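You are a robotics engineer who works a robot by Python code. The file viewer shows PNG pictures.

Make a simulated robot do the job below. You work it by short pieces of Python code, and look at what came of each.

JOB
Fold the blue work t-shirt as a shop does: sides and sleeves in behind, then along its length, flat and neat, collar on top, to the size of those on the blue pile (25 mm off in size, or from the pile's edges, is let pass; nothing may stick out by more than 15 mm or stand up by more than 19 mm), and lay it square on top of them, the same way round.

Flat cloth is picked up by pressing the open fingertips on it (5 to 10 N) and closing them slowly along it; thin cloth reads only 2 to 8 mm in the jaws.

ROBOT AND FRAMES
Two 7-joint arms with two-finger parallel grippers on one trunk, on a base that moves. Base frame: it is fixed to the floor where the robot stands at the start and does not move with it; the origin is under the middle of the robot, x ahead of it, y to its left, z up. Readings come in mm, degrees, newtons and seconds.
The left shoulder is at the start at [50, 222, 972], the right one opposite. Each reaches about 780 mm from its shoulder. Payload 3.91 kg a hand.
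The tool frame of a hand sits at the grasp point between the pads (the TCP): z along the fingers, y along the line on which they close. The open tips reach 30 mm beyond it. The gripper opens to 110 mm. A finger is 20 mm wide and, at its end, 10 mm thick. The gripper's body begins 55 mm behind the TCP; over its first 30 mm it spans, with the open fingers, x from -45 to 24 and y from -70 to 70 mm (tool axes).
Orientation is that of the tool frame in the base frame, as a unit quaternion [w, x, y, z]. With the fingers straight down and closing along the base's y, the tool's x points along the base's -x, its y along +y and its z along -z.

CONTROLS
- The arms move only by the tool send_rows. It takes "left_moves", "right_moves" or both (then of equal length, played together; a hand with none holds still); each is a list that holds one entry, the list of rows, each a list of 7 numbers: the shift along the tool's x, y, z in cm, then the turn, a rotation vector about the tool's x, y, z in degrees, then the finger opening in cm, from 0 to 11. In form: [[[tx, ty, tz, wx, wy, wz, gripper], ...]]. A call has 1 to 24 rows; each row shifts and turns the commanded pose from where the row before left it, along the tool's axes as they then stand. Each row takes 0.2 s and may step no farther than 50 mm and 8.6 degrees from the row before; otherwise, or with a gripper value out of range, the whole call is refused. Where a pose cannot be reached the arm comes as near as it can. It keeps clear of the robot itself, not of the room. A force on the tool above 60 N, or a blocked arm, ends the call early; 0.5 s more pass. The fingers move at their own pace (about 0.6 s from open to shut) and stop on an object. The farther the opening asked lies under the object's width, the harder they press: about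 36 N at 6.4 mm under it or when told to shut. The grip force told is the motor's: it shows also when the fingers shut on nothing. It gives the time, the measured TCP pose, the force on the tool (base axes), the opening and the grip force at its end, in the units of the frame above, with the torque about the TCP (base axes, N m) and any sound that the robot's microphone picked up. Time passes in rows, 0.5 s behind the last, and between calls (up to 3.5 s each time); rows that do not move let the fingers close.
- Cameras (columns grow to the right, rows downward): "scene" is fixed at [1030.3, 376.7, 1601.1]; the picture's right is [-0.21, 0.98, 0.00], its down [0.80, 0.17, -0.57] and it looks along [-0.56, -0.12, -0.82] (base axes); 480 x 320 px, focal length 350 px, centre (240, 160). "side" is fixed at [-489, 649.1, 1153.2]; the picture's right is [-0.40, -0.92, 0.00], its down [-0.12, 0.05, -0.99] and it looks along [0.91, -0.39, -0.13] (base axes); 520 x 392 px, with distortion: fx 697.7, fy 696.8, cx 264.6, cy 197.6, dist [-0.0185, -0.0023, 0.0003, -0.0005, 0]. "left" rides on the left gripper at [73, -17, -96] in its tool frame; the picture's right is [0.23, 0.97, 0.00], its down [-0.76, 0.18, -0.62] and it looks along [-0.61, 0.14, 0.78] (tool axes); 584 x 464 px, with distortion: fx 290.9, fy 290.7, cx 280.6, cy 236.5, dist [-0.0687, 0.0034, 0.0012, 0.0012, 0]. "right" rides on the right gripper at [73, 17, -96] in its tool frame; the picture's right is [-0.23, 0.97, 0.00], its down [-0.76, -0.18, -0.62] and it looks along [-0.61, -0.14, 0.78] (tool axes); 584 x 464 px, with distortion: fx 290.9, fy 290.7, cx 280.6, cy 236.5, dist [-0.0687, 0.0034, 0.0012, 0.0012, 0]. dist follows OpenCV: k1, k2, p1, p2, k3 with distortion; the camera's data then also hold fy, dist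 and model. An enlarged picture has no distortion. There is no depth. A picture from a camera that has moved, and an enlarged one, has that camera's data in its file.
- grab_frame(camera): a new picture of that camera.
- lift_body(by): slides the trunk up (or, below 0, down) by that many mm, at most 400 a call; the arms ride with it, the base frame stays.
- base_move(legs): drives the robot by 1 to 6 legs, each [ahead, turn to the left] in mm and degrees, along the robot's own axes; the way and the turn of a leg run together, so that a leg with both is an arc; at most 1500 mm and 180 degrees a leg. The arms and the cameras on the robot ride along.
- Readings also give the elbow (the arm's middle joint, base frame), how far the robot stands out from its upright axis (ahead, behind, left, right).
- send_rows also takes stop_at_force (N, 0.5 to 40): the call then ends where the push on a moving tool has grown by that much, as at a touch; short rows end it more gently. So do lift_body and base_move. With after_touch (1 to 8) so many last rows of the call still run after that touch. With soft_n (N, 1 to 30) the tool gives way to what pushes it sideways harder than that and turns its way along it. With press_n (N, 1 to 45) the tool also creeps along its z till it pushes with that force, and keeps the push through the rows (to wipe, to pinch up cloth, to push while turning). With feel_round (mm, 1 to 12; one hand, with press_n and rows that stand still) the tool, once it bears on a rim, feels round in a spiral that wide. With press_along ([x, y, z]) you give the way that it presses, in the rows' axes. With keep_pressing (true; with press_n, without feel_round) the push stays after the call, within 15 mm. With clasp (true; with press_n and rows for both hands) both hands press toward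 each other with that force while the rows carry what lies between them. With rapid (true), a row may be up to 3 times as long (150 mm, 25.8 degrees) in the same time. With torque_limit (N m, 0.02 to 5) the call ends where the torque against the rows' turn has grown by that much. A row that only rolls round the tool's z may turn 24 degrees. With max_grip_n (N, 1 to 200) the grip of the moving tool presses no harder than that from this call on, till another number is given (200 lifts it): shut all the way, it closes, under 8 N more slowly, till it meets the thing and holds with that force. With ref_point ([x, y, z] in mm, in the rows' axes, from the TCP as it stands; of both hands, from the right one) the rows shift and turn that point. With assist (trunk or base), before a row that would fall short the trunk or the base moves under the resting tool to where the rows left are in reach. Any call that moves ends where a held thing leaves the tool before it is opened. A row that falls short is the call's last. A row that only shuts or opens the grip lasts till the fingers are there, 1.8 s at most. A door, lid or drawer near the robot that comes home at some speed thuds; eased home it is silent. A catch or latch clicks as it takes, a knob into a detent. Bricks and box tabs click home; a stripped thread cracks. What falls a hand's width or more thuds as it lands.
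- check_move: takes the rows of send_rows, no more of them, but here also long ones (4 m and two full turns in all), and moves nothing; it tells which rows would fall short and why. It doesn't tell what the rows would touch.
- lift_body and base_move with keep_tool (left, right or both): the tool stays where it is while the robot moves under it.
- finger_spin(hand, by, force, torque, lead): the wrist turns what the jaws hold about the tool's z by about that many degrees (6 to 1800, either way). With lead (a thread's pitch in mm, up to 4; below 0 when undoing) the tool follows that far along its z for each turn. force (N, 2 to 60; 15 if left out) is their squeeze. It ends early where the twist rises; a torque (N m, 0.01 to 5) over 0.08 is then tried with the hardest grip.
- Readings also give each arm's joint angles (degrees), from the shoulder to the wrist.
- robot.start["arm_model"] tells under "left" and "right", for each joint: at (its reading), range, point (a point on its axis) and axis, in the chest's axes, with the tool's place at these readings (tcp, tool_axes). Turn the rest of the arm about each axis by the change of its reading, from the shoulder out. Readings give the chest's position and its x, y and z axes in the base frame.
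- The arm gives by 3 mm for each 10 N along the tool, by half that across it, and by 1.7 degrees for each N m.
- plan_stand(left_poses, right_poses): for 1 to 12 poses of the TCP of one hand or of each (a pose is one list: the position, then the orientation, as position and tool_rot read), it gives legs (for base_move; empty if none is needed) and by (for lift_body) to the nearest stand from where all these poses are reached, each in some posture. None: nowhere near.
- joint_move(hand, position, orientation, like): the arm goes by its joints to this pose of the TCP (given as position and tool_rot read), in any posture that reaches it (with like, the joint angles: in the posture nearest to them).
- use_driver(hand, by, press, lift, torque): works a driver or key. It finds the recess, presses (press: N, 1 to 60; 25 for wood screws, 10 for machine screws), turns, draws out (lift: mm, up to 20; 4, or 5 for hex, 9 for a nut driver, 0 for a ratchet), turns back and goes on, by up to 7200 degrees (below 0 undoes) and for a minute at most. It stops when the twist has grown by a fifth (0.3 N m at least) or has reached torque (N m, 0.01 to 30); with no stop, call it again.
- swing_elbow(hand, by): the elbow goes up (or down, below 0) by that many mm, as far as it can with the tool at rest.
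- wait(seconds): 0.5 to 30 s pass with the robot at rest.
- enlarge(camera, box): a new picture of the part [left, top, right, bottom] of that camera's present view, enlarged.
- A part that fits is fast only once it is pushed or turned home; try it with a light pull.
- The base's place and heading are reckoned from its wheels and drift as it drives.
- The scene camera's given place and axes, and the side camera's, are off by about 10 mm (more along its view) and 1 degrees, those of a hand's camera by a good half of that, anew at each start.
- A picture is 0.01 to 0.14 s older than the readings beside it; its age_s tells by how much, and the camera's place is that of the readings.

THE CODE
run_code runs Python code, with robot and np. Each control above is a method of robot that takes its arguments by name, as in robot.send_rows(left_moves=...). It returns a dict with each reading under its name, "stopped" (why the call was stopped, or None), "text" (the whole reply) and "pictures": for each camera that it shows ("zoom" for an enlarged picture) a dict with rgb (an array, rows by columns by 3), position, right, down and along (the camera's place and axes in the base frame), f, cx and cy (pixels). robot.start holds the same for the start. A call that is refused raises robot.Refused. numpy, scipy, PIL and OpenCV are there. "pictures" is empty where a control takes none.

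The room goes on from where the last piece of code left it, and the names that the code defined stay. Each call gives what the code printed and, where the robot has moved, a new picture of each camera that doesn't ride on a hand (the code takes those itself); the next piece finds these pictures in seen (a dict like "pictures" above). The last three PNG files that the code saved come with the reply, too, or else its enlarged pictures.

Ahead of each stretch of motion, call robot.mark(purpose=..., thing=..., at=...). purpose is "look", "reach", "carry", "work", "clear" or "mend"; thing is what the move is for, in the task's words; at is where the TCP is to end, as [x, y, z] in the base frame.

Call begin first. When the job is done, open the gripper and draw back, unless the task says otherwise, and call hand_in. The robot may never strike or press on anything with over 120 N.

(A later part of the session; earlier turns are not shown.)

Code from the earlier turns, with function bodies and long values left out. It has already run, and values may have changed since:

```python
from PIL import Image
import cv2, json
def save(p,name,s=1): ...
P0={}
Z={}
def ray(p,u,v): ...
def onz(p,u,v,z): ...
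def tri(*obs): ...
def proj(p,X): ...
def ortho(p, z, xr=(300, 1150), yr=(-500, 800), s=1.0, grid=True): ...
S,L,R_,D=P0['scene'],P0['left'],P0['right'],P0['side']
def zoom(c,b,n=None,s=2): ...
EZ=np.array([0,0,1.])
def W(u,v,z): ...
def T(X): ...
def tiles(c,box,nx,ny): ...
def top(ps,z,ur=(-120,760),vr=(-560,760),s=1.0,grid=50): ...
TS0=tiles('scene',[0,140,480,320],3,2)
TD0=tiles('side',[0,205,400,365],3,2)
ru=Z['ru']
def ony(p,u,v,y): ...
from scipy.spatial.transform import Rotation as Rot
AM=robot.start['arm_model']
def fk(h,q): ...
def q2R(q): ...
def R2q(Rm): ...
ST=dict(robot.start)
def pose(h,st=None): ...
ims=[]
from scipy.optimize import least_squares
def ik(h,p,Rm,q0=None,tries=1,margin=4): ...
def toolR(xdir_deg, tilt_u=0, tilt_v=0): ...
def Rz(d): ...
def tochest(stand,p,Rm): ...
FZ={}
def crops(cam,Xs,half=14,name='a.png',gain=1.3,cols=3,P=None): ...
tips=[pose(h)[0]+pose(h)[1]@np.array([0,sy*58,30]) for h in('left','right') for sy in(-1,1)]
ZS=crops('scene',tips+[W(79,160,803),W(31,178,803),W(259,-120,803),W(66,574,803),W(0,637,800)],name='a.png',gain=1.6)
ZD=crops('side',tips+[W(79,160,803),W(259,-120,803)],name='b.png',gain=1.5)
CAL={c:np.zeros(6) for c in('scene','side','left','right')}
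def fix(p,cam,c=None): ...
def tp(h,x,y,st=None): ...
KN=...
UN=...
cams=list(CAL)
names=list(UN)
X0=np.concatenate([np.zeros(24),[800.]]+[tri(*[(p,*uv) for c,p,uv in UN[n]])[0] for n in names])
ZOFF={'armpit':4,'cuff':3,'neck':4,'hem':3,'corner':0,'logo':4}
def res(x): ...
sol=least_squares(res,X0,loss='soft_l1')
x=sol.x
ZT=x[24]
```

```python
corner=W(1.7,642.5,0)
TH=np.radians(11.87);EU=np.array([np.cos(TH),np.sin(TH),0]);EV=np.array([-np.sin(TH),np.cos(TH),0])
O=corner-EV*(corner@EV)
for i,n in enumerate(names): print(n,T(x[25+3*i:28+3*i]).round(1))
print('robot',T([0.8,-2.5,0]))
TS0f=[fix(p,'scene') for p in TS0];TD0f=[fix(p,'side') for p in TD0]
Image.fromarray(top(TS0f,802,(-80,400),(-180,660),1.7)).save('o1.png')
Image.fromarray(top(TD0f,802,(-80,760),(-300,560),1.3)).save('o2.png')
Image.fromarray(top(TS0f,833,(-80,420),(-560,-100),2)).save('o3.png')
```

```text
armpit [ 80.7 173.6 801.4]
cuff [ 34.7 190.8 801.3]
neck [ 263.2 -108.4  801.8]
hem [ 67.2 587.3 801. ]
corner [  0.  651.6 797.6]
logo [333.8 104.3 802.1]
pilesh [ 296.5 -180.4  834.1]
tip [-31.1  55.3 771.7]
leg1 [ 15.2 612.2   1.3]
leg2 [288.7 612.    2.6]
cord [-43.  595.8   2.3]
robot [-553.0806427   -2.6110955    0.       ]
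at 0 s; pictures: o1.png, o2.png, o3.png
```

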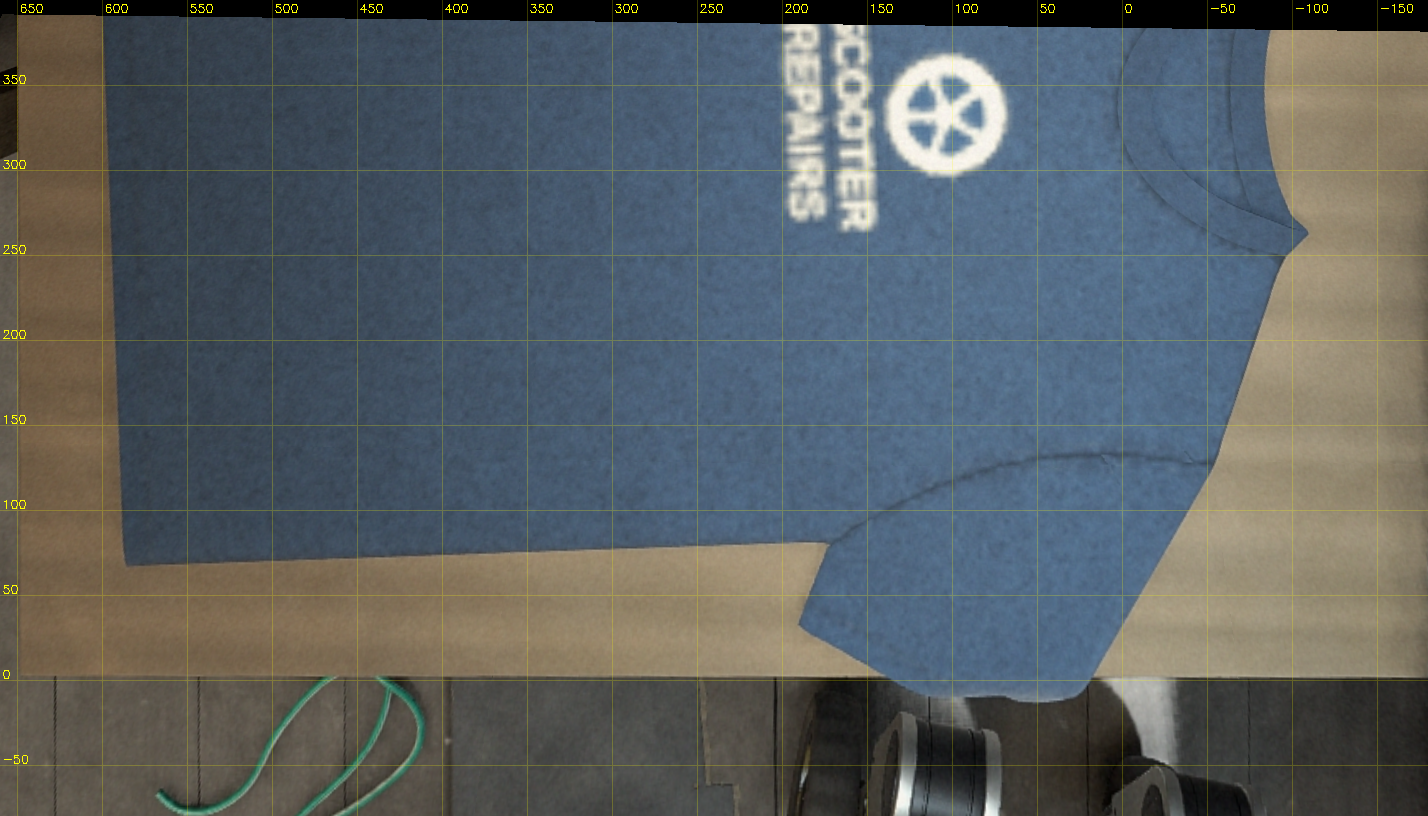

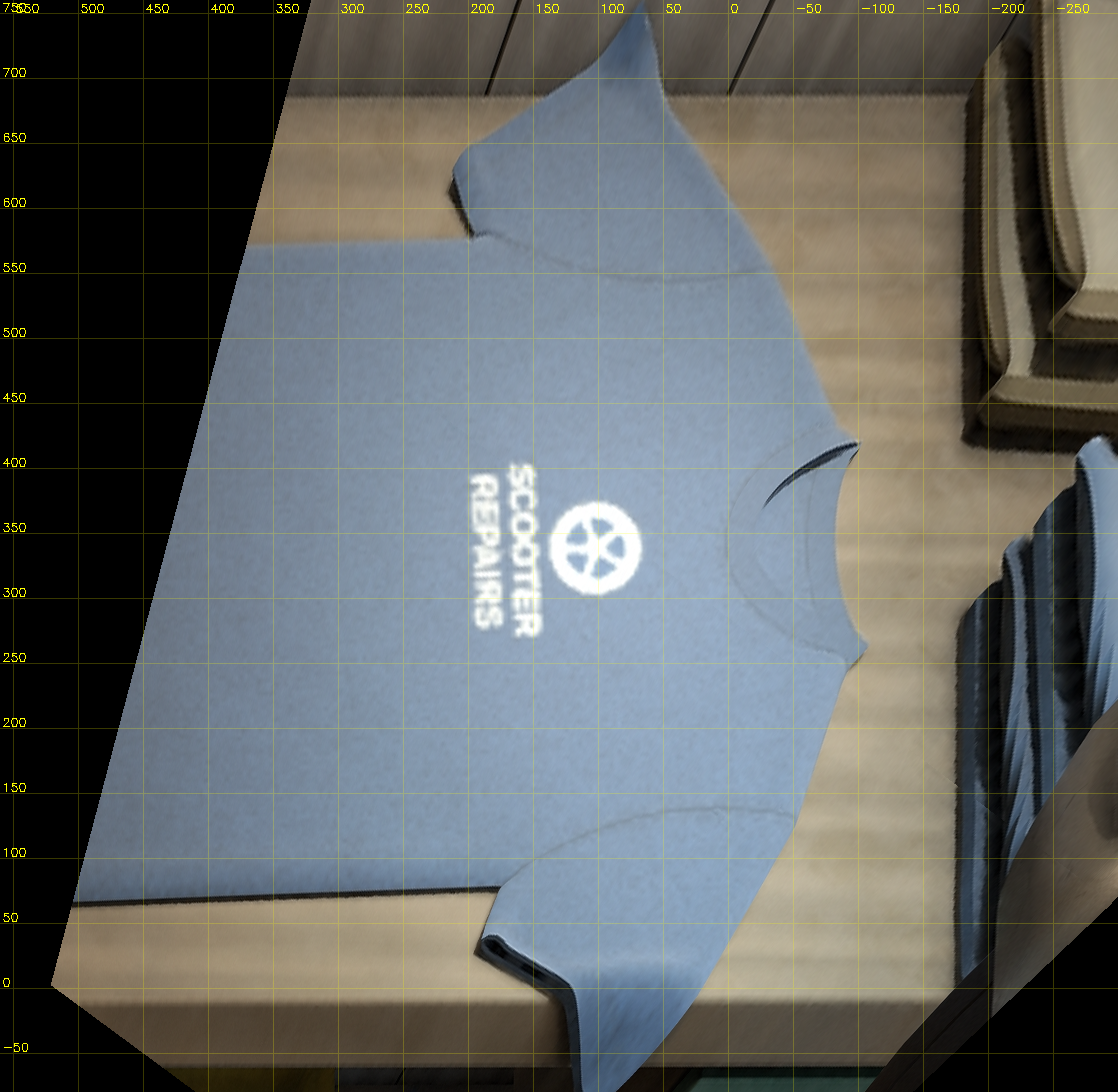

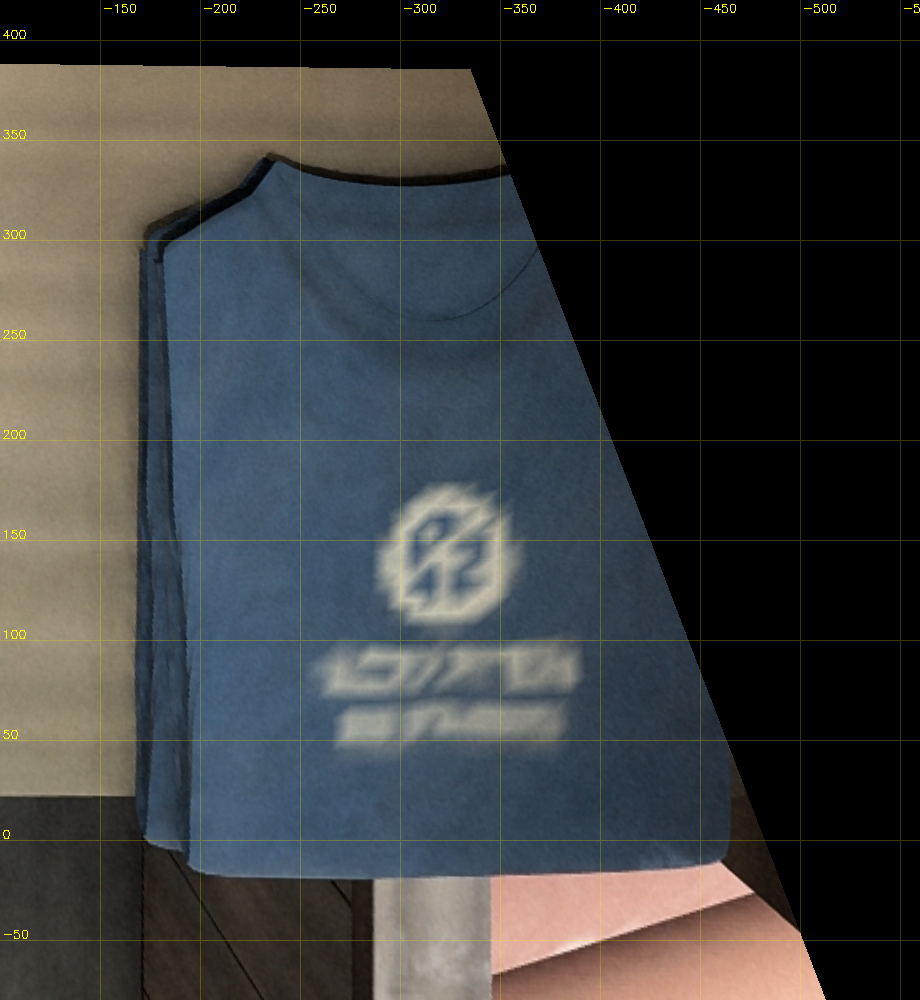

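```python
ZT=798.0
def tcp_from_tip(tip,Rm): return np.array(tip,float)-30*Rm[:,2]
def test(stand,seq,verbose=True,q0=None):
    out={}
    for h,s in seq.items():
        q=None if q0 is None else q0[h];o=[]
        for tip,Rm in s:
            p,Rc=tochest(stand,tcp_from_tip(tip,Rm),Rm)
            e,q=ik(h,p,Rc,q,tries=1)
            pts=fk(h,q)[2];el=Rz(stand[2])@pts[3]+[stand[0],stand[1],972+stand[3]]
            o.append(e)
            if verbose: print(h,np.round(tip),'err %.0f'%e,q.round().astype(int),'elbow',el.round().astype(int),'sw %.0f'%np.linalg.norm(pts[5]-pts[1]))
        out[h]=o
    return out
def seq1(xl,xr,tt):
    path=[(100,250,0),(190,0,0),(120,200,0),(40,380,tt/2),(-20,500,tt),(30,400,tt/2),(230,300,10),(400,120,15),(460,5,20)]
    return {'left':[((u,567,ZT+h),toolR(xl,t)) for u,h,t in path],'right':[((u,-48,ZT+h),toolR(xr,t)) for u,h,t in path]}
test((-215,260,0,200),seq1(90,-90,10))
print()
test((-215,260,0,200),seq1(-90,90,10))
```

```text
left [ 100.  567. 1048.] err 0 [ -9 116  19 128 116 -81 -48] elbow [-124  746 1305] sw 294
left [190. 567. 798.] err 8 [-62 143  14 105 108 -30 -49] elbow [  57  658 1268] sw 390
left [120. 567. 998.] err 0 [-15 138   3 126 124 -53 -57] elbow [ -89  681 1381] sw 301
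left [  40.  567. 1178.] err 0 [ 26 138   4 125 143 -86 -64] elbow [-244  681 1380] sw 304
left [ -20.  567. 1298.] err 0 [  37  143   11  110  153 -106  -69] elbow [-294  658 1375] sw 369
left [  30.  567. 1198.] err 0 [ 28 138   6 123 145 -90 -65] elbow [-252  679 1378] sw 313
left [ 230.  567. 1098.] err 0 [-19 140  18 104 131 -64 -64] elbow [ -70  667 1386] sw 394
left [400. 567. 918.] err 33 [-62 143  33  78 117 -41 -65] elbow [  59  653 1272] sw 480
left [460. 567. 803.] err 128 [-62 143  20  85 109 -17 -56] elbow [  57  656 1269] sw 458
right [ 100.  -48. 1048.] err 119 [  98   62  -75  140  -76  111 -168] elbow [ -10 -216 1199] sw 238
right [190. -48. 798.] err 91 [ 100   49 -143  118 -132   53 -168] elbow [  39 -179 1190] sw 337
right [120. -48. 998.] err 120 [ 138   48 -143  140  -96   72 -168] elbow [ -13 -174 1317] sw 238
right [  40.  -48. 1178.] err 113 [ 124   66  -66  140  -48  111 -168] elbow [ -55 -227 1255] sw 240
right [ -20.  -48. 1298.] err 129 [ 145   65  -65  126  -30  111 -168] elbow [ -92 -225 1292] sw 303
right [  30.  -48. 1198.] err 115 [ 127   66  -66  137  -43  111 -168] elbow [ -61 -227 1261] sw 250
right [ 230.  -48. 1098.] err 145 [ 150   46 -143  133 -102   68 -168] elbow [ -44 -168 1351] sw 272
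right [400. -48. 918.] err 115 [ 110   40 -143   95 -135   35 -168] elbow [  61 -145 1238] sw 426
right [460. -48. 803.] err 88 [  90   31 -143   65 -143   14 -168] elbow [  97 -105 1157] sw 514

left [ 100.  567. 1048.] err 0 [ -3 143  -1 128 135 -58 115] elbow [-134  662 1408] sw 294
left [190. 567. 798.] err 8 [-62 143  14 105 108 -30 131] elbow [  57  658 1268] sw 390
left [120. 567. 998.] err 0 [-15 138   3 126 124 -53 123] elbow [ -89  682 1381] sw 301
left [  40.  567. 1178.] err 0 [ 26 138   4 125 143 -86 116] elbow [-244  681 1380] sw 304
left [ -20.  567. 1298.] err 0 [  37  143   11  110  153 -106  112] elbow [-294  658 1375] sw 369
left [  30.  567. 1198.] err 0 [ 28 138   6 123 145 -90 115] elbow [-252  680 1378] sw 313
left [ 230.  567. 1098.] err 0 [-19 140  19 104 130 -64 116] elbow [ -69  668 1385] sw 394
left [400. 567. 918.] err 33 [-62 143  33  78 116 -41 115] elbow [  59  653 1272] sw 480
left [460. 567. 803.] err 128 [-62 143  20  85 109 -17 124] elbow [  57  656 1269] sw 458
right [ 100.  -48. 1048.] err 0 [ 142   77 -125  128  -72   96  -42] elbow [-105 -248 1231] sw 295
right [190. -48. 798.] err 0 [  99   56 -133  103  -93   54  -44] elbow [  13 -201 1187] sw 396
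right [120. -48. 998.] err 0 [ 126   76 -119  126  -80   90  -42] elbow [ -89 -247 1215] sw 301
right [  40.  -48. 1178.] err 10 [ 166   75 -119  126  -52  111  -36] elbow [-133 -245 1261] sw 303
right [ -20.  -48. 1298.] err 77 [166  70 -98 118 -39 111 -27] elbow [-134 -236 1287] sw 335
right [  30.  -48. 1198.] err 23 [ 166   73 -117  124  -49  111  -35] elbow [-131 -242 1270] sw 308
right [ 230.  -48. 1098.] err 0 [ 139   59 -126  104  -71   85  -52] elbow [ -47 -209 1292] sw 394
right [400. -48. 918.] err 0 [ 103   37 -125   64  -74   57  -67] elbow [  79 -128 1217] sw 517
right [460. -48. 803.] err 0 [  79   20 -117   26  -68   48  -85] elbow [ 114  -47 1111] sw 580
at 0 s; pictures: none, as the robot has not moved
```

```python
def rodr(a,t):
    K=np.array([[0,-a[2],a[1]],[a[2],0,-a[0]],[-a[1],a[0],0]]);return np.eye(3)+np.sin(t)*K+(1-np.cos(t))*K@K
MD={}
for h in('left','right'):
    p,Rm,pts,axs=fk(h,[0]*7);MD[h]=(p,Rm,pts,axs,np.array(AM[h]['range']))
def fk2(h,q):
    p0,R0,P,A,_=MD[h];Rm=np.eye(3);t=np.zeros(3);pts=np.zeros((7,3));axs=np.zeros((7,3))
    for i in range(7):
        pts[i]=Rm@P[i]+t;axs[i]=Rm@A[i];Ri=rodr(A[i],np.radians(q[i]));t=Rm@(P[i]-Ri@P[i])+t;Rm=Rm@Ri
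    return Rm@p0+t,Rm@R0,pts,axs
def ik2(h,p,Rm,q,iters=60,null=0.3):
    rg=MD[h][4];lo,hi=rg[:,0]+3,rg[:,1]-3;lo=lo.copy();lo[3]=12;q=np.array(q,float);mid=(lo+hi)/2;half=(hi-lo)/2
    for it in range(iters):
        a,b,pts,axs=fk2(h,q);e=np.r_[p-a,Rot.from_matrix(Rm@b.T).as_rotvec()*200]
        J=np.r_[np.cross(axs,a-pts).T,axs.T*200]*np.pi/180
        g=-((q-mid)/half)**7*null*10*(it<iters-12);g[3]=0
        w=np.ones(7)
        for k in range(3):
            Jw=J*w;Ji=Jw.T@np.linalg.inv(Jw@Jw.T+0.02*np.eye(6));dq=Ji@(e-Jw@(g*w))+g*w
            bad=((q>=hi-1e-6)&(dq>0))|((q<=lo+1e-6)&(dq<0))
            if not bad.any():break
            w[bad]=0
        m=abs(dq).max()
        if m>8:dq*=8/m
        q=np.clip(q+dq,lo,hi)
    a,b,pts,axs=fk2(h,q);return np.linalg.norm(np.r_[p-a,Rot.from_matrix(Rm@b.T).as_rotvec()*200]),q
def test(stand,seq,q0,verbose=True):
    out={};qs={}
    for h,s in seq.items():
        q=q0[h];o=[]
        for tip,Rm in s:
            p,Rc=tochest(stand,tcp_from_tip(tip,Rm),Rm)
            e,q=ik2(h,p,Rc,q)
            pts=fk2(h,q)[2];el=Rz(stand[2])@pts[3]+[stand[0],stand[1],972+stand[3]]
            o.append(e)
            if verbose: print(h,np.round(tip),'err %.0f'%e,q.round().astype(int),'elbow',el.round().astype(int),'sw %.0f'%np.linalg.norm(pts[5]-pts[1]))
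        out[h]=o;qs[h]=q
    return out,qs
Q0={h:np.array(AM[h]['at']) for h in AM}
test((-215,260,0,200),seq1(90,90,35),Q0)
print()
test((-215,260,0,200),{'left':seq1(90,-90,35)['left']},{'left':[60,55,70,100,100,-80,0]})
print()
test((-215,260,0,200),{'right':seq1(90,-90,35)['right']},{'right':[60,55,-70,100,-100,80,100]});
```

```text
left [ 100.  567. 1048.] err 0 [-10 116  19 128 116 -81 -48] elbow [-124  746 1305] sw 294
left [190. 567. 798.] err 3 [-63 144  14 104 109 -30 -49] elbow [  61  653 1265] sw 394
left [120. 567. 998.] err 0 [-18 124  14 126 113 -66 -49] elbow [ -94  727 1326] sw 301
left [  40.  567. 1178.] err 0 [ 38 119   8 133 130 -91 -50] elbow [-240  741 1301] sw 270
left [ -20.  567. 1298.] err 0 [  55  125   17  122  140 -101  -54] elbow [-299  722 1288] sw 318
left [  30.  567. 1198.] err 0 [ 39 122  10 130 134 -93 -52] elbow [-249  734 1308] sw 282
left [ 230.  567. 1098.] err 0 [-27 129  34 104 118 -75 -57] elbow [ -60  706 1339] sw 393
left [400. 567. 918.] err 28 [-63 144  33  76 118 -42 -66] elbow [  63  648 1269] sw 485
left [460. 567. 803.] err 123 [-63 144  21  84 110 -17 -57] elbow [  62  651 1266] sw 462
right [ 100.  -48. 1048.] err 0 [ 132   78 -114  128  -73   99  -41] elbow [-101 -250 1219] sw 295
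right [190. -48. 798.] err 0 [  83   61 -111  103 -100   64  -46] elbow [  -8 -214 1146] sw 396
right [120. -48. 998.] err 0 [106  78 -98 126 -82  95 -42] elbow [ -86 -249 1193] sw 301
right [  40.  -48. 1178.] err 1 [ 167   83 -111  133  -57  112  -34] elbow [-145 -255 1226] sw 270
right [ -20.  -48. 1298.] err 48 [167  79 -83 127 -50 112 -30] elbow [-150 -250 1247] sw 297
right [  30.  -48. 1198.] err 11 [ 167   80 -108  131  -54  112  -33] elbow [-143 -252 1238] sw 279
right [ 230.  -48. 1098.] err 0 [ 127   62 -110  104  -77   92  -50] elbow [ -37 -216 1261] sw 394
right [400. -48. 918.] err 0 [  93   40 -105   64  -89   66  -65] elbow [  74 -140 1180] sw 517
right [460. -48. 803.] err 0 [ 75  21 -96  26 -88  52 -84] elbow [ 109  -52 1096] sw 580

left [ 100.  567. 1048.] err 0 [-27 106  42 128 110 -92 -43] elbow [-109  765 1250] sw 294
left [190. 567. 798.] err 3 [-63 144  14 104 109 -30 -49] elbow [  61  653 1265] sw 394
left [120. 567. 998.] err 0 [-18 124  14 126 113 -66 -49] elbow [ -94  727 1326] sw 301
left [  40.  567. 1178.] err 0 [ 38 119   8 133 130 -91 -50] elbow [-240  741 1301] sw 270
left [ -20.  567. 1298.] err 0 [  55  125   17  122  140 -101  -54] elbow [-299  722 1288] sw 318
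left [  30.  567. 1198.] err 0 [ 39 122  10 130 134 -93 -52] elbow [-249  734 1308] sw 282
left [ 230.  567. 1098.] err 0 [-27 129  34 104 118 -75 -57] elbow [ -60  706 1339] sw 393
left [400. 567. 918.] err 28 [-63 144  33  76 118 -42 -66] elbow [  63  648 1269] sw 485
left [460. 567. 803.] err 123 [-63 144  21  84 110 -17 -57] elbow [  62  651 1266] sw 462

right [ 100.  -48. 1048.] err 0 [ 90  78 -69 128 -76 107 141] elbow [ -86 -250 1180] sw 295
right [190. -48. 798.] err 0 [  64   63  -86  103 -106   74  132] elbow [ -27 -218 1105] sw 396
right [120. -48. 998.] err 0 [ 89  78 -79 126 -84  98 139] elbow [ -83 -249 1174] sw 301
right [  40.  -48. 1178.] err 1 [ 167   83 -111  133  -57  112  146] elbow [-145 -255 1226] sw 271
right [ -20.  -48. 1298.] err 48 [167  79 -83 127 -50 112 150] elbow [-150 -250 1247] sw 297
right [  30.  -48. 1198.] err 11 [ 167   80 -108  131  -54  112  147] elbow [-143 -252 1238] sw 279
right [ 230.  -48. 1098.] err 0 [ 128   62 -110  104  -77   91  129] elbow [ -37 -216 1262] sw 394
right [400. -48. 918.] err 0 [  93   40 -105   64  -88   66  115] elbow [  74 -140 1181] sw 517
right [460. -48. 803.] err 0 [ 75  21 -97  26 -87  52  96] elbow [ 109  -51 1096] sw 580
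at 0 s; pictures: none, as the robot has not moved
```

```python
from scipy.spatial.transform import Slerp
def rows_between(poses,grips):
    rows=[]
    for (p0,R0),(p1,R1),g in zip(poses[:-1],poses[1:],grips):
        rows.append([*(R0.T@(p1-p0)/10),*np.degrees(Rot.from_matrix(R0.T@R1).as_rotvec()),g/10])
    return [[round(float(x),4) for x in r] for r in rows]
def chest(st=None):
    st=st or ST;return np.array(st['chest position'],float),np.array(st['chest axes'],float).T
def emul(stand,seq,g=110):
    c,A=chest();kw={}
    for h,s in seq.items():
        ps=[pose(h)]
        for tip,Rm in s:
            p,Rc=tochest(stand,tcp_from_tip(tip,Rm),Rm);ps.append((c+A@p,A@Rc))
        kw[h+'_moves']=[rows_between(ps,[g]*len(s))]
    try: r=robot.check_move(**kw);print(r['text'])
    except robot.Refused as e: print('REFUSED',e)
path=[(150,150,0),(190,0,0),(120,170,0),(40,300,0)]
s={'left':[((u,567,ZT+h),toolR(90,t)) for u,h,t in path],'right':[((u,-48,ZT+h),toolR(90,t)) for u,h,t in path]}
emul((-330,260,0,0),s)
Qn={'left':[60,55,-70,100,80,-80,0],'right':[100,55,-100,100,-80,80,-40]}
test((-330,260,0,0),s,Qn)
for lift in(200,260):
  for tt in (0,20,40):
    path=[(40,400,tt/2),(-25,505,tt),(-10,400,tt/2)]
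    print(lift,tt);test((-330,260,0,lift),{'right':[((u,-48,ZT+h),toolR(90,t)) for u,h,t in path]},Qn)
```

```text
every row is in reach
left [150. 567. 948.] err 0 [ 123   48 -103   78  109 -106  -60] elbow [ -97  690 1084] sw 480
left [190. 567. 798.] err 0 [ 104   48 -104   78  100  -89  -61] elbow [ -71  690 1020] sw 480
left [120. 567. 968.] err 0 [ 131   50 -108   84  114 -106  -57] elbow [-121  700 1100] sw 462
left [  40.  567. 1098.] err 0 [ 165   40 -137   79  137 -112  -65] elbow [-204  663 1197] sw 479
right [150. -48. 948.] err 0 [ 126   47 -108   78  -69  104  -61] elbow [-101 -168 1092] sw 480
right [190. -48. 798.] err 0 [ 106   48 -107   78  -78   87  -61] elbow [ -72 -169 1027] sw 480
right [120. -48. 968.] err 0 [ 132   50 -111   84  -65  105  -58] elbow [-123 -179 1104] sw 463
right [  40.  -48. 1098.] err 0 [ 165   40 -137   78  -43  112  -66] elbow [-204 -143 1197] sw 479
200 0
right [  40.  -48. 1198.] err 0 [ 144   59 -112   98  -59  111  -50] elbow [-173 -207 1306] sw 413
right [ -25.  -48. 1303.] err 35 [ 167   52 -125   94  -45  112  -52] elbow [-225 -187 1360] sw 430
right [ -10.  -48. 1198.] err 0 [ 154   64 -116  108  -55  112  -45] elbow [-207 -222 1299] sw 375
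200 20
right [  40.  -48. 1198.] err 0 [ 139   65 -101  107  -66  109  -46] elbow [-183 -223 1279] sw 382
right [ -25.  -48. 1303.] err 10 [ 167   63 -110  105  -57  112  -45] elbow [-239 -218 1319] sw 388
right [ -10.  -48. 1198.] err 0 [ 147   70 -102  116  -61  112  -41] elbow [-212 -236 1269] sw 346
200 40
right [  40.  -48. 1198.] err 0 [135  70 -92 115 -73 106 -43] elbow [-196 -236 1256] sw 348
right [ -25.  -48. 1303.] err 0 [152  73 -81 119 -69 112 -39] elbow [-232 -241 1267] sw 332
right [ -10.  -48. 1198.] err 0 [140  76 -90 123 -67 110 -39] elbow [-221 -246 1244] sw 315
260 0
right [  40.  -48. 1198.] err 0 [ 131   65 -104  107  -66  108  -46] elbow [-169 -223 1323] sw 380
right [ -25.  -48. 1303.] err 6 [ 167   58 -127  103  -48  112  -49] elbow [-230 -206 1396] sw 395
right [ -10.  -48. 1198.] err 0 [ 142   71 -110  117  -62  108  -42] elbow [-204 -237 1318] sw 339
260 20
right [  40.  -48. 1198.] err 0 [129  71 -97 115 -72 104 -43] elbow [-187 -236 1304] sw 347
right [ -25.  -48. 1303.] err 0 [ 158   71 -103  117  -60  112  -40] elbow [-233 -237 1337] sw 342
right [ -10.  -48. 1198.] err 0 [ 138   77 -101  125  -67  106  -40] elbow [-219 -247 1294] sw 307
260 40
right [  40.  -48. 1198.] err 0 [126  76 -91 124 -79 100 -42] elbow [-207 -247 1284] sw 312
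right [ -25.  -48. 1303.] err 0 [139  81 -73 131 -72 108 -37] elbow [-242 -254 1284] sw 279
right [ -10.  -48. 1198.] err 0 [127  82 -85 132 -73 104 -38] elbow [-234 -255 1269] sw 274
at 0 s; pictures: scene, side
```

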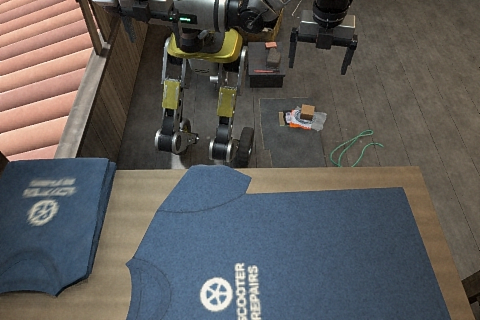

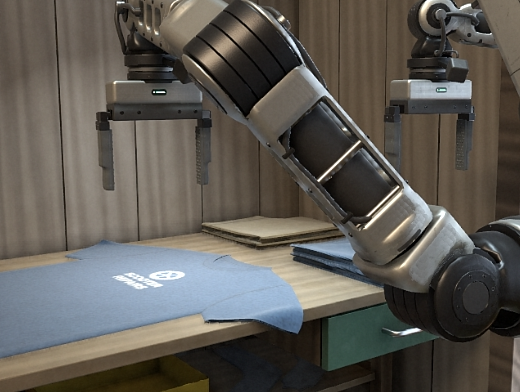

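```python
def upd(r):
    global ST
    ST={**ST,**{k:v for k,v in r.items() if k!='pictures'}}
    return r
def base_T():
    x,y,hd=ST['robot x, y, heading'];t=T([x,y,0]);return np.array([t[0],t[1],hd-np.degrees(TH)])
def simlegs(b,legs):
    u,v,h=b
    for d,a in legs:
        c=d*np.sinc(np.radians(a)/2/np.pi);u+=c*np.cos(np.radians(h+a/2));v+=c*np.sin(np.radians(h+a/2));h+=a
    return np.array([u,v,h])
b=base_T();goal=np.array([-330,260,0.])
f=lambda x:[[70,x[0]],[x[1],0],[70,goal[2]-b[2]-x[0]]]
s_=least_squares(lambda x:(simlegs(b,f(x))-goal)[:2],[70,220]);legs=[[round(float(a),1) for a in l] for l in f(s_.x)]
print(b,legs,simlegs(b,legs))
robot.mark(purpose='reach',thing='blue work t-shirt',at=W(178,567,ZT+33).round().tolist())
r=upd(robot.base_move(legs=legs));print(r['text']);print(base_T())
```

```text
[-553.0806427   -2.6110955  -11.97     ] [[70.0, 73.9], [227.4, 0.0], [70.0, -62.0]] [-3.29774687e+02  2.59844307e+02 -7.00000000e-02]
time_s: 7.7
left_position: [390.7, 809.4, 1079.2]
left_tool_rot: [-0.001, -0.125, 0.992, -0.001]
left_ft_force: [-1.8, -1.0, -0.2]
left_ft_torque: [0.27, -0.26, -0.06]
left_gripper_width: 109.9
left_gripper_force: 0.0
left_joint angles: [-3.6, 137.4, 12.1, 79.1, 136.5, -102.7, 1.5]
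left_elbow: [123.0, 734.0, 1192.0]
right_position: [470.2, 413.8, 1080.5]
right_tool_rot: [-0.001, -0.125, 0.992, 0.0]
right_ft_force: [0.9, -1.8, 2.1]
right_ft_torque: [0.37, 0.02, -0.15]
right_gripper_width: 109.9
right_gripper_force: 0.1
right_joint angles: [145.1, 5.9, -103.2, 76.7, -35.5, 98.2, -112.0]
right_elbow: [421.0, 135.0, 1214.0]
trunk travel left (down, up): [-214.0, 269.0]
robot x, y, heading: [145.5, 306.8, 14.3]
stands out: [410.0, 290.0, 500.0, 300.0]
chest position: [146.4, 306.0, 971.9]
chest axes: [[0.9689, 0.2476, -0.0001], [-0.2476, 0.9689, -0.0001], [0.0, 0.0001, 1.0]]
[-347.8543118   270.31148163    2.43      ]
at 8 s; pictures: scene, side
```

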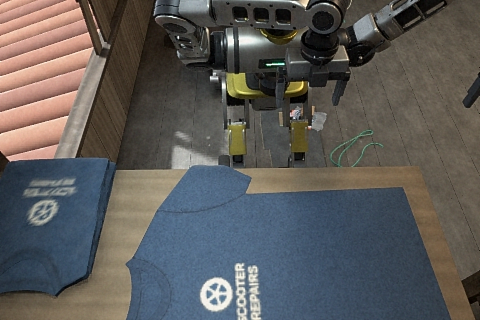

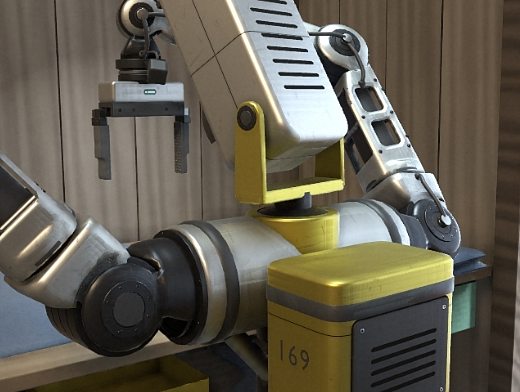

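```python
DR=np.zeros(3)  # reckoned -> true: turn about PIV by DR[2] deg, then shift
PIV=np.array([145.5,306.8,0])
def r2t(p,d=None): d=DR if d is None else d;return Rz(d[2])@(np.array(p,float)-PIV)+PIV+[d[0],d[1],0]
def t2r(p): return Rz(-DR[2])@(np.array(p,float)-PIV-[DR[0],DR[1],0])+PIV
def fx(p,cam,d=None):
    q=fix(p,cam)
    if cam in('left','right'):
        d=DR if d is None else d
        q['position']=r2t(q['position'],d)
        for k in('right','down','along'): q[k]=Rz(d[2])@q[k]
    return q
def grab(c): return robot.grab_frame(camera=c)['pictures'][c]
PL,PR=grab('left'),grab('right')
save(PL,'a.png',2);save(PR,'b.png',2)
Image.fromarray(np.vstack([top(fx(PL,'left'),801,(-80,560),(-200,760),1),top(fx(PR,'right'),801,(-80,560),(-200,760),1)])).save('c.png')
```

```text
at 8 s; pictures: a.png, b.png, c.png
```

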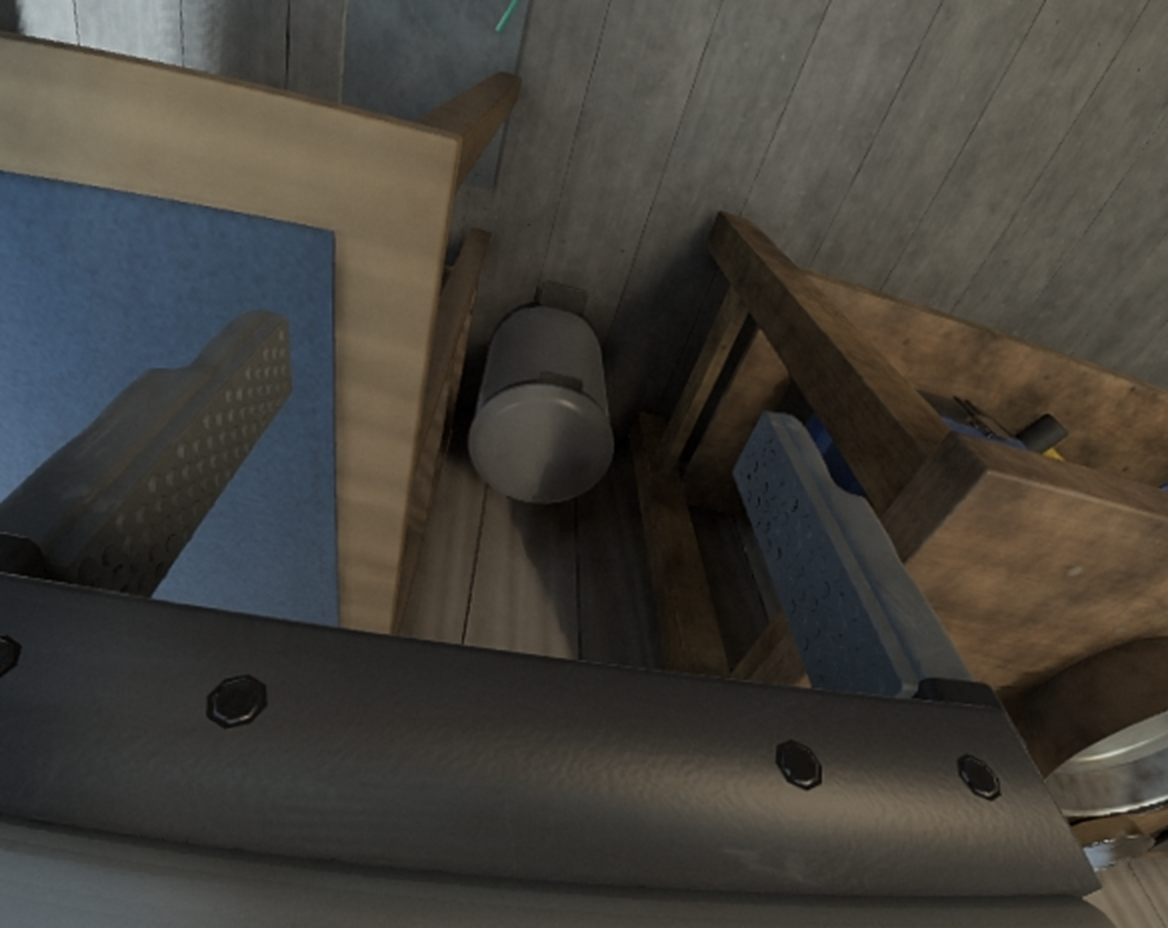

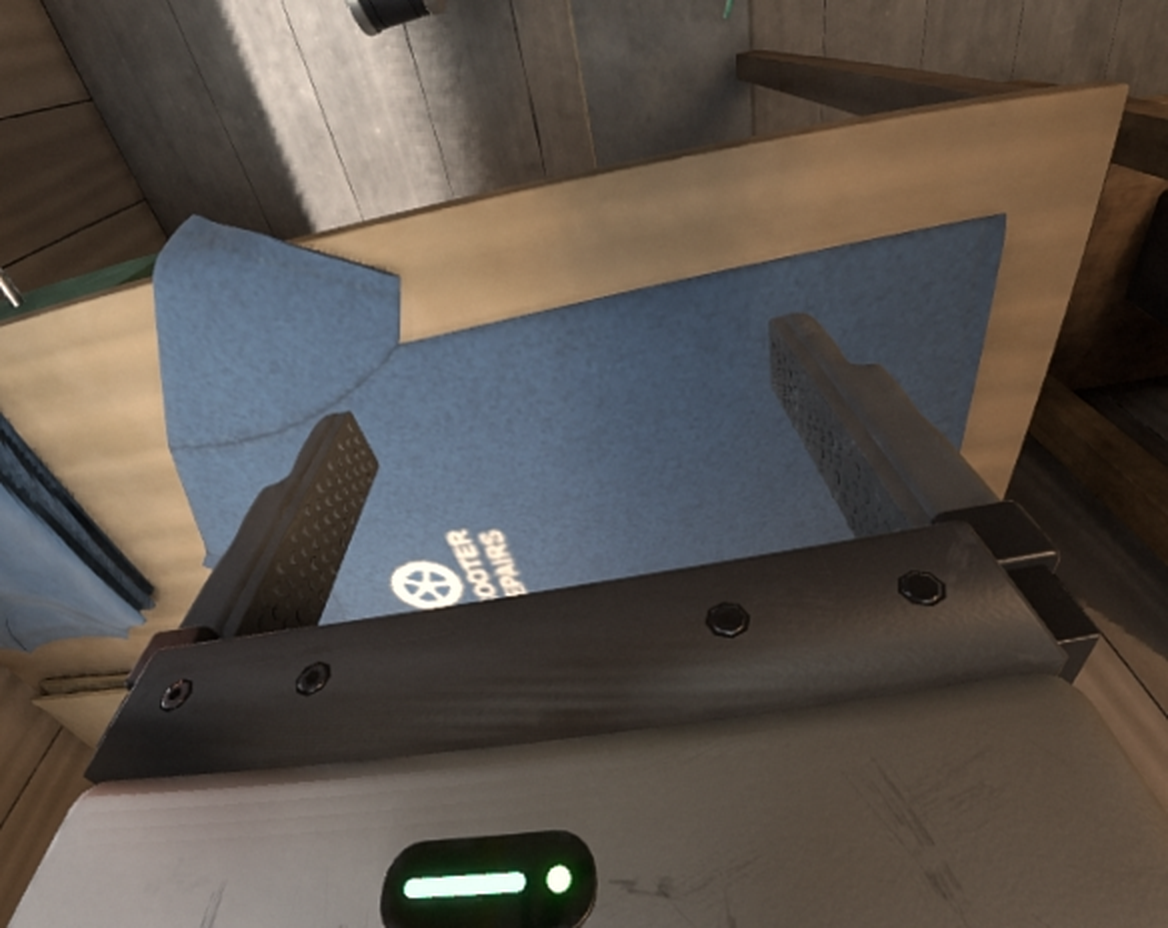

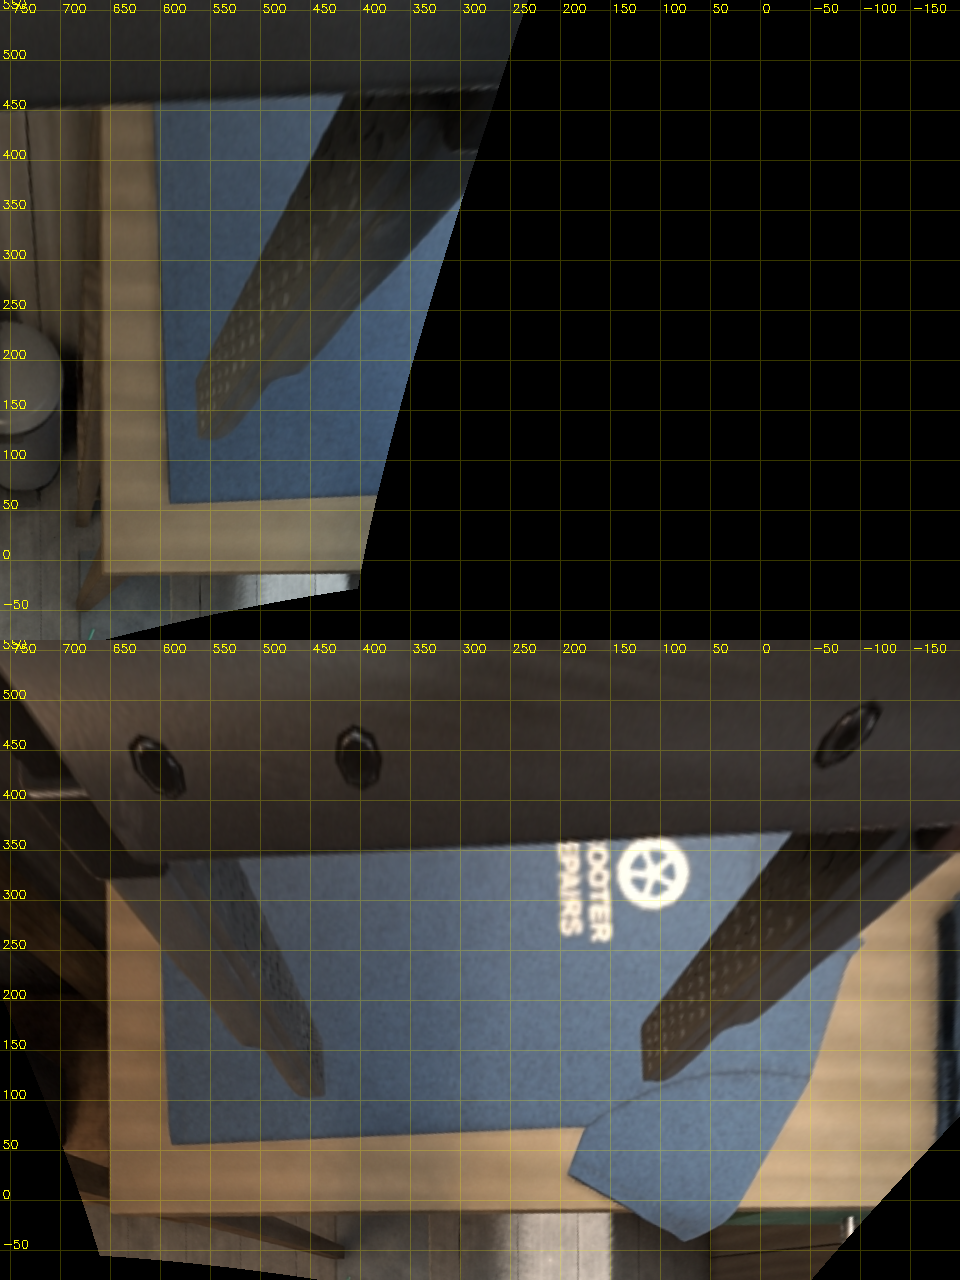

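```python
KP={n:x[25+3*i:28+3*i].copy() for i,n in enumerate(names)}
obs=[('left',PL,'hem',(334,232)),('left',PL,'corner',(458,140)),('right',PR,'hem',(1005,214)),('right',PR,'corner',(1128,86)),('right',PR,'armpit',(399,344)),('right',PR,'cuff',(400,276)),('right',PR,'logo',(427,584))]
def fitdrift(obs):
    def f(d): return np.concatenate([(onz(fx(p,c,d),u/2,v/2,KP[n][2])-KP[n])[:2] for c,p,n,(u,v) in obs])
    s=least_squares(f,DR.copy());print('drift',s.x.round(2),'res',s.fun.round(1));return s.x
DR=fitdrift(obs)
TB=lambda: np.c_[EU,EV,EZ]
def tpose(h):
    p,Rm=pose(h);return T(r2t(p)),TB().T@Rz(DR[2])@Rm
def tip(h): p,Rm=tpose(h);return p+30*Rm[:,2]
def at(tipT,Rm=None):
    p=np.array(tipT,float)-30*(Rm[:,2] if Rm is not None else np.array([0,0,-1.]));return t2r(W(*p)).round().tolist()
def stand():
    c,A=chest();t=T(r2t(c));return np.array([t[0],t[1],np.degrees(np.arctan2(A[1,0],A[0,0]))+DR[2]-np.degrees(TH),t[2]-972]).round(1)
print(stand())
from scipy.interpolate import PchipInterpolator,CubicSpline
from scipy.spatial.transform import RotationSpline
def plan(ways,n=None,vmax=40,wmax=7,ease=True,cubic=False):
    """ways: {hand:[(tip in table frame,R,grip),...]} same count per hand; smooth path from the present pose."""
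    F={}
    K=len(next(iter(ways.values())))
    P={h:[tip(h)]+[np.array(w[0],float) for w in ws] for h,ws in ways.items()}
    RR={h:[tpose(h)[1]]+[w[1] for w in ws] for h,ws in ways.items()}
    G={h:[GR[h]]+[w[2] for w in ws] for h,ws in ways.items()}
    seg=[max(1e-3,max(max(np.linalg.norm((P[h][i+1]-30*RR[h][i+1][:,2])-(P[h][i]-30*RR[h][i][:,2]))/vmax,np.degrees(Rot.from_matrix(RR[h][i].T@RR[h][i+1]).magnitude())/wmax) for h in ways)) for i in range(K)]
    s=np.r_[0,np.cumsum(seg)]
    if n is None: n=int(np.ceil(s[-1]+(2 if ease else 0)))
    wt=np.ones(n)
    if ease and n>=5: wt[0]=wt[-1]=0.4;wt[1]=wt[-2]=0.8
    t=np.r_[0,np.cumsum(wt)]/wt.sum()*s[-1];t[-1]=s[-1]
    out={};traj={}
    for h in ways:
        pp=(CubicSpline(s,np.array(P[h]),bc_type='natural') if cubic else PchipInterpolator(s,np.array(P[h])))(t)
        rr=Slerp(s,Rot.from_matrix(np.array(RR[h])))(t).as_matrix()
        gg=np.interp(t,s,G[h])
        ps=[(p-30*r[:,2],r) for p,r in zip(pp,rr)]
        out[h+'_moves']=[rows_between(ps,gg[1:])];traj[h]=list(zip(pp,rr))[1:]
        rw=np.array(out[h+'_moves'][0]);print(h,'rows',n,'max step %.0f mm %.1f deg'%(10*np.linalg.norm(rw[:,:3],axis=1).max(),np.linalg.norm(rw[:,3:6],axis=1).max()))
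    global TRAJ;TRAJ=traj
    return out
GR={'left':110,'right':110}
def chk(kw):
    try: r=robot.check_move(**kw);print('check:',r['text'])
    except robot.Refused as e: print('REFUSED',e)
def show():
    for h in('left','right'):
        print(h,'tip',tip(h).round(1),'z-axis',tpose(h)[1][:,2].round(2),'w',ST[h+'_gripper_width'],'gf',ST[h+'_gripper_force'],'F',(TB().T@np.array(ST[h+'_ft_force'])).round(1),'q',ST[h+'_joint angles'],'elbow',T(r2t(ST[h+'_elbow'])).round())
    print('stand',stand(),'t',ST['time_s'],'stopped',ST['stopped'])
def go(kw,**opt):
    r=upd(robot.send_rows(**kw,**opt))
    for h in('left','right'):
        if h+'_moves' in kw: GR[h]=kw[h+'_moves'][0][-1][6]*10
    extra=[l for l in r['text'].split('\n') if not l.startswith(('left_','right_','time_s','trunk travel','robot x','stands out','chest'))]
    if extra: print('TEXT',extra)
    show();return r
SA=1.95
def ucl(v): return 333.8-np.tan(np.radians(SA))*(v-104.3)
pL=np.array([ucl(568)-140,568.]);pR=np.array([ucl(-48)-140,-48.]);print(pL,pR)
RP=toolR(90+SA)
kw=plan({'left':[((*(pL+[-40,25]),ZT+130),toolR(110),75),((*pL,ZT+35),RP,60)],'right':[((*(pR+[-40,60]),ZT+130),toolR(110),75),((*pR,ZT+35),RP,60)]})
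chk(kw)
Qc={h:np.array(ST[h+'_joint angles']) for h in('left','right')}
test(stand(),{'left':TRAJ['left'][::2]},Qc);
```

```text
drift [ 8.53  1.04 -0.33] res [ 0.5  0.9 -1.   2.1  0.3 -1.6  0.5 -1.2  1.3 -0.9  0.1 -0.1 -1.6  0.7]
[-3.386e+02  2.686e+02  2.100e+00 -1.000e-01]
[178.01237499 568.        ] [198.98536832 -48.        ]
left rows 16 max step 34 mm 6.5 deg
right rows 16 max step 38 mm 6.5 deg
check: every row is in reach
left [  11.  704. 1049.] err 0 [  -7  133   21   79  132 -106    3] elbow [-262  707 1176] sw 478
left [  32.  683. 1043.] err 0 [ -13  133   28   79  131 -106   -4] elbow [-241  706 1173] sw 479
left [  55.  660. 1028.] err 0 [ -19  133   35   79  129 -104  -13] elbow [-218  705 1166] sw 478
left [  78.  639. 1005.] err 0 [ -27  134   41   79  127 -101  -22] elbow [-195  703 1157] sw 476
left [102. 620. 977.] err 0 [-34 135  46  80 125 -98 -31] elbow [-170  699 1146] sw 476
left [126. 601. 945.] err 0 [-41 136  49  79 123 -94 -42] elbow [-146  693 1134] sw 478
left [151. 584. 904.] err 0 [-48 139  51  78 121 -89 -52] elbow [-121  683 1119] sw 482
left [173. 571. 847.] err 0 [-56 142  50  76 120 -82 -62] elbow [ -95  672 1099] sw 486
at 8 s; pictures: scene, side
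```

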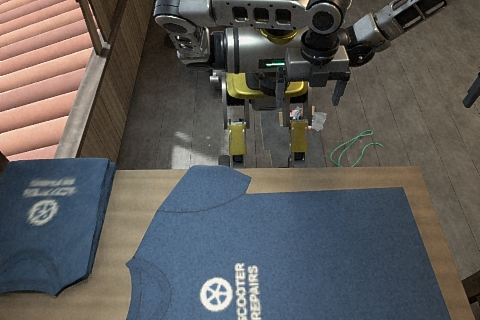

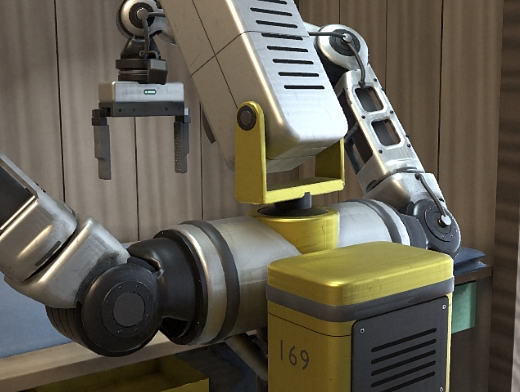

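```python
path=[(190,200,0),(300,150,10),(400,100,15),(460,5,20)]
emul((-200,268,0,200),{'left':[((u,567,ZT+h),toolR(90,t)) for u,h,t in path]})
st=stand()
for tgt in([(*(pL+[-20,10]),ZT+100),RP],[(*pL,ZT+60),RP]):
  for seed in ([110,48,-103,78,104,-95,-61],[70,40,-60,78,90,-100,-61],[150,35,-135,78,120,-90,-61]):
    p,Rc=tochest(st,tcp_from_tip(*tgt),tgt[1]);e,q=ik2('left',p,Rc,seed,null=0.02)
    pts=[Rz(st[2])@fk2('left',Qc['left']+(q-Qc['left'])*a)[0]+[st[0],st[1],972] for a in np.linspace(0,1,7)]
    print(round(e),q.round(),[tuple(int(k) for k in a) for a in pts])
```

```text
left hand would fall short: row 3, 4 (row 3: joint 1, 2 at its end (1 is at the shoulder); short by 16.0 mm and 1.0 degrees; another posture of the arm reaches the last pose; with assist the robot looks for a place from which the rows are in reach)
0 [ 115.   45. -102.   76.  106. -100.  -59.] [(6, 708, 1079), (-49, 801, 1030), (-54, 825, 942), (-6, 786, 871), (62, 710, 848), (120, 631, 870), (158, 578, 928)]
0 [ 100.   45.  -77.   76.   92. -111.  -58.] [(6, 708, 1079), (-46, 797, 1035), (-56, 827, 956), (-18, 802, 886), (47, 738, 856), (112, 656, 873), (158, 578, 928)]
0 [ 132.   38. -132.   76.  124.  -86.  -66.] [(6, 708, 1079), (-50, 805, 1016), (-42, 813, 915), (20, 747, 845), (87, 652, 833), (131, 584, 862), (158, 578, 928)]
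0 [ 110.   42. -103.   74.  104.  -95.  -60.] [(6, 708, 1079), (-46, 805, 1024), (-48, 829, 929), (1, 788, 850), (72, 708, 819), (134, 624, 835), (178, 568, 888)]
0 [  89.   41.  -67.   74.   83. -111.  -59.] [(6, 708, 1079), (-42, 799, 1032), (-51, 833, 948), (-13, 811, 870), (54, 746, 831), (124, 659, 838), (178, 568, 888)]
0 [ 126.   36. -132.   74.  123.  -82.  -66.] [(6, 708, 1079), (-46, 807, 1011), (-37, 816, 902), (26, 748, 825), (95, 648, 804), (143, 576, 826), (178, 568, 888)]
at 8 s; pictures: scene, side
```

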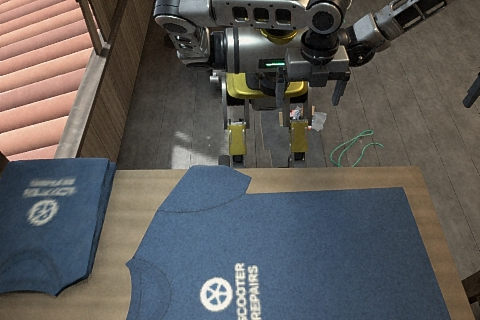

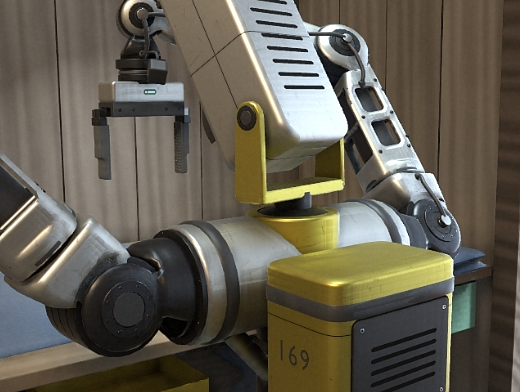

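```python
best=None
for tgt in([(110,585,ZT+190),toolR(100)],[(130,580,ZT+170),toolR(100)]):
  for seed in ([120,55,-103,88,110,-105,-55],[135,50,-120,88,120,-100,-55]):
    p,Rc=tochest(st,tcp_from_tip(*tgt),tgt[1]);e,q=ik2('left',p,Rc,seed,null=0.02)
    pts=[]
    for a in np.linspace(0,1,7):
        pp,rr,_,_=fk2('left',Qc['left']+(q-Qc['left'])*a);pts.append(Rz(st[2])@(pp+30*rr[:,2])+[st[0],st[1],972])
    print(round(e),q.round(),[tuple(int(k) for k in a) for a in pts])
```

```text
0 [ 127.   47. -102.   78.  112. -111.  -50.] [(6, 708, 1049), (-53, 789, 1011), (-60, 802, 938), (-15, 760, 886), (44, 689, 882), (89, 622, 919), (109, 584, 988)]
0 [ 137.   45. -118.   78.  120. -104.  -53.] [(6, 708, 1049), (-54, 791, 1005), (-55, 798, 926), (-2, 743, 875), (57, 663, 877), (95, 601, 917), (109, 584, 988)]
0 [ 124.   45. -102.   76.  110. -108.  -51.] [(6, 708, 1049), (-51, 792, 1008), (-55, 806, 930), (-8, 762, 873), (55, 688, 865), (103, 619, 900), (129, 579, 968)]
0 [ 134.   43. -118.   76.  119. -101.  -54.] [(6, 708, 1049), (-52, 793, 1002), (-50, 801, 918), (4, 744, 863), (67, 662, 860), (109, 597, 898), (129, 579, 968)]
at 8 s; pictures: none, as the robot has not moved
```

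```python
def jmove(h,tipT,Rm,like):
    p=t2r(W(*tcp_from_tip(tipT,Rm)));Rb=Rz(-DR[2])@TB()@Rm
    r=upd(robot.joint_move(hand=h,position=[float(a) for a in p],orientation=[float(a) for a in R2q(Rb)],like=[float(a) for a in like]));show();return r
robot.mark(purpose='reach',thing='blue work t-shirt, near side fold line',at=at((*pL,ZT+3)))
jmove('left',(110,585,ZT+190),toolR(100),[130,46,-108,78,115,-108,-52])
kw=plan({'left':[((*(pL+[-20,5]),ZT+100),toolR(95),78),((*pL,ZT+25),RP,60)],'right':[((*(pR+[-35,55]),ZT+120),toolR(108),75),((*pR,ZT+25),RP,60)]})
r=robot.check_move(**kw);print(r['text'])
if 'every row is in reach' in r['text']:
    go(kw)
    PL,PR=grab('left'),grab('right');save(PL,'a.png',2);save(PR,'b.png',2)
    Image.fromarray(np.hstack([top(fx(PL,'left'),802,(40,320),(420,680),2.5),top(fx(PR,'right'),802,(40,320),(-180,80),2.5)])).save('c.png')
```

```text
left tip [110.1 585.  988.3] z-axis [ 0. -0. -1.] w 109.9 gf 0.0 F [-0.1  0.7 -2.8] q [130.4, 46.7, -106.6, 78.2, 114.2, -108.6, -50.6] elbow [-135.  702. 1108.]
right tip [6.0000e-01 3.0540e+02 1.0506e+03] z-axis [-0. -0. -1.] w 109.9 gf 0.1 F [2.4 0.3 3.8] q [144.9, 6.0, -102.9, 76.6, -35.8, 98.4, -111.8] elbow [-105.   43. 1213.]
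stand [-338.6  268.6    2.1   -0.5] t 12.7 stopped None
left rows 16 max step 26 mm 1.0 deg
right rows 16 max step 38 mm 6.6 deg
every row is in reach
TEXT ["left joints allow a turn about the tool's z of: [110.0, -240.0]", "right joints allow a turn about the tool's z of: [240.0, -100.0]"]
left tip [178.2 568.3 822.2] z-axis [ 0. -0. -1.] w 59.8 gf 0.1 F [-1.5 -1.4 -0.5] q [110.7, 42.6, -110.3, 76.1, 106.1, -87.9, -59.6] elbow [ -85.  688. 1047.]
right tip [199.4 -48.  822. ] z-axis [ 0.  0. -1.] w 59.0 gf 0.1 F [-0.4 -0.5  2.1] q [119.0, 44.9, -125.5, 73.2, -66.4, 82.9, -69.2] elbow [ -73. -143. 1069.]
stand [-338.6  268.6    2.1   -1. ] t 16.5 stopped None
at 17 s; pictures: scene, side, a.png, b.png, c.png
```

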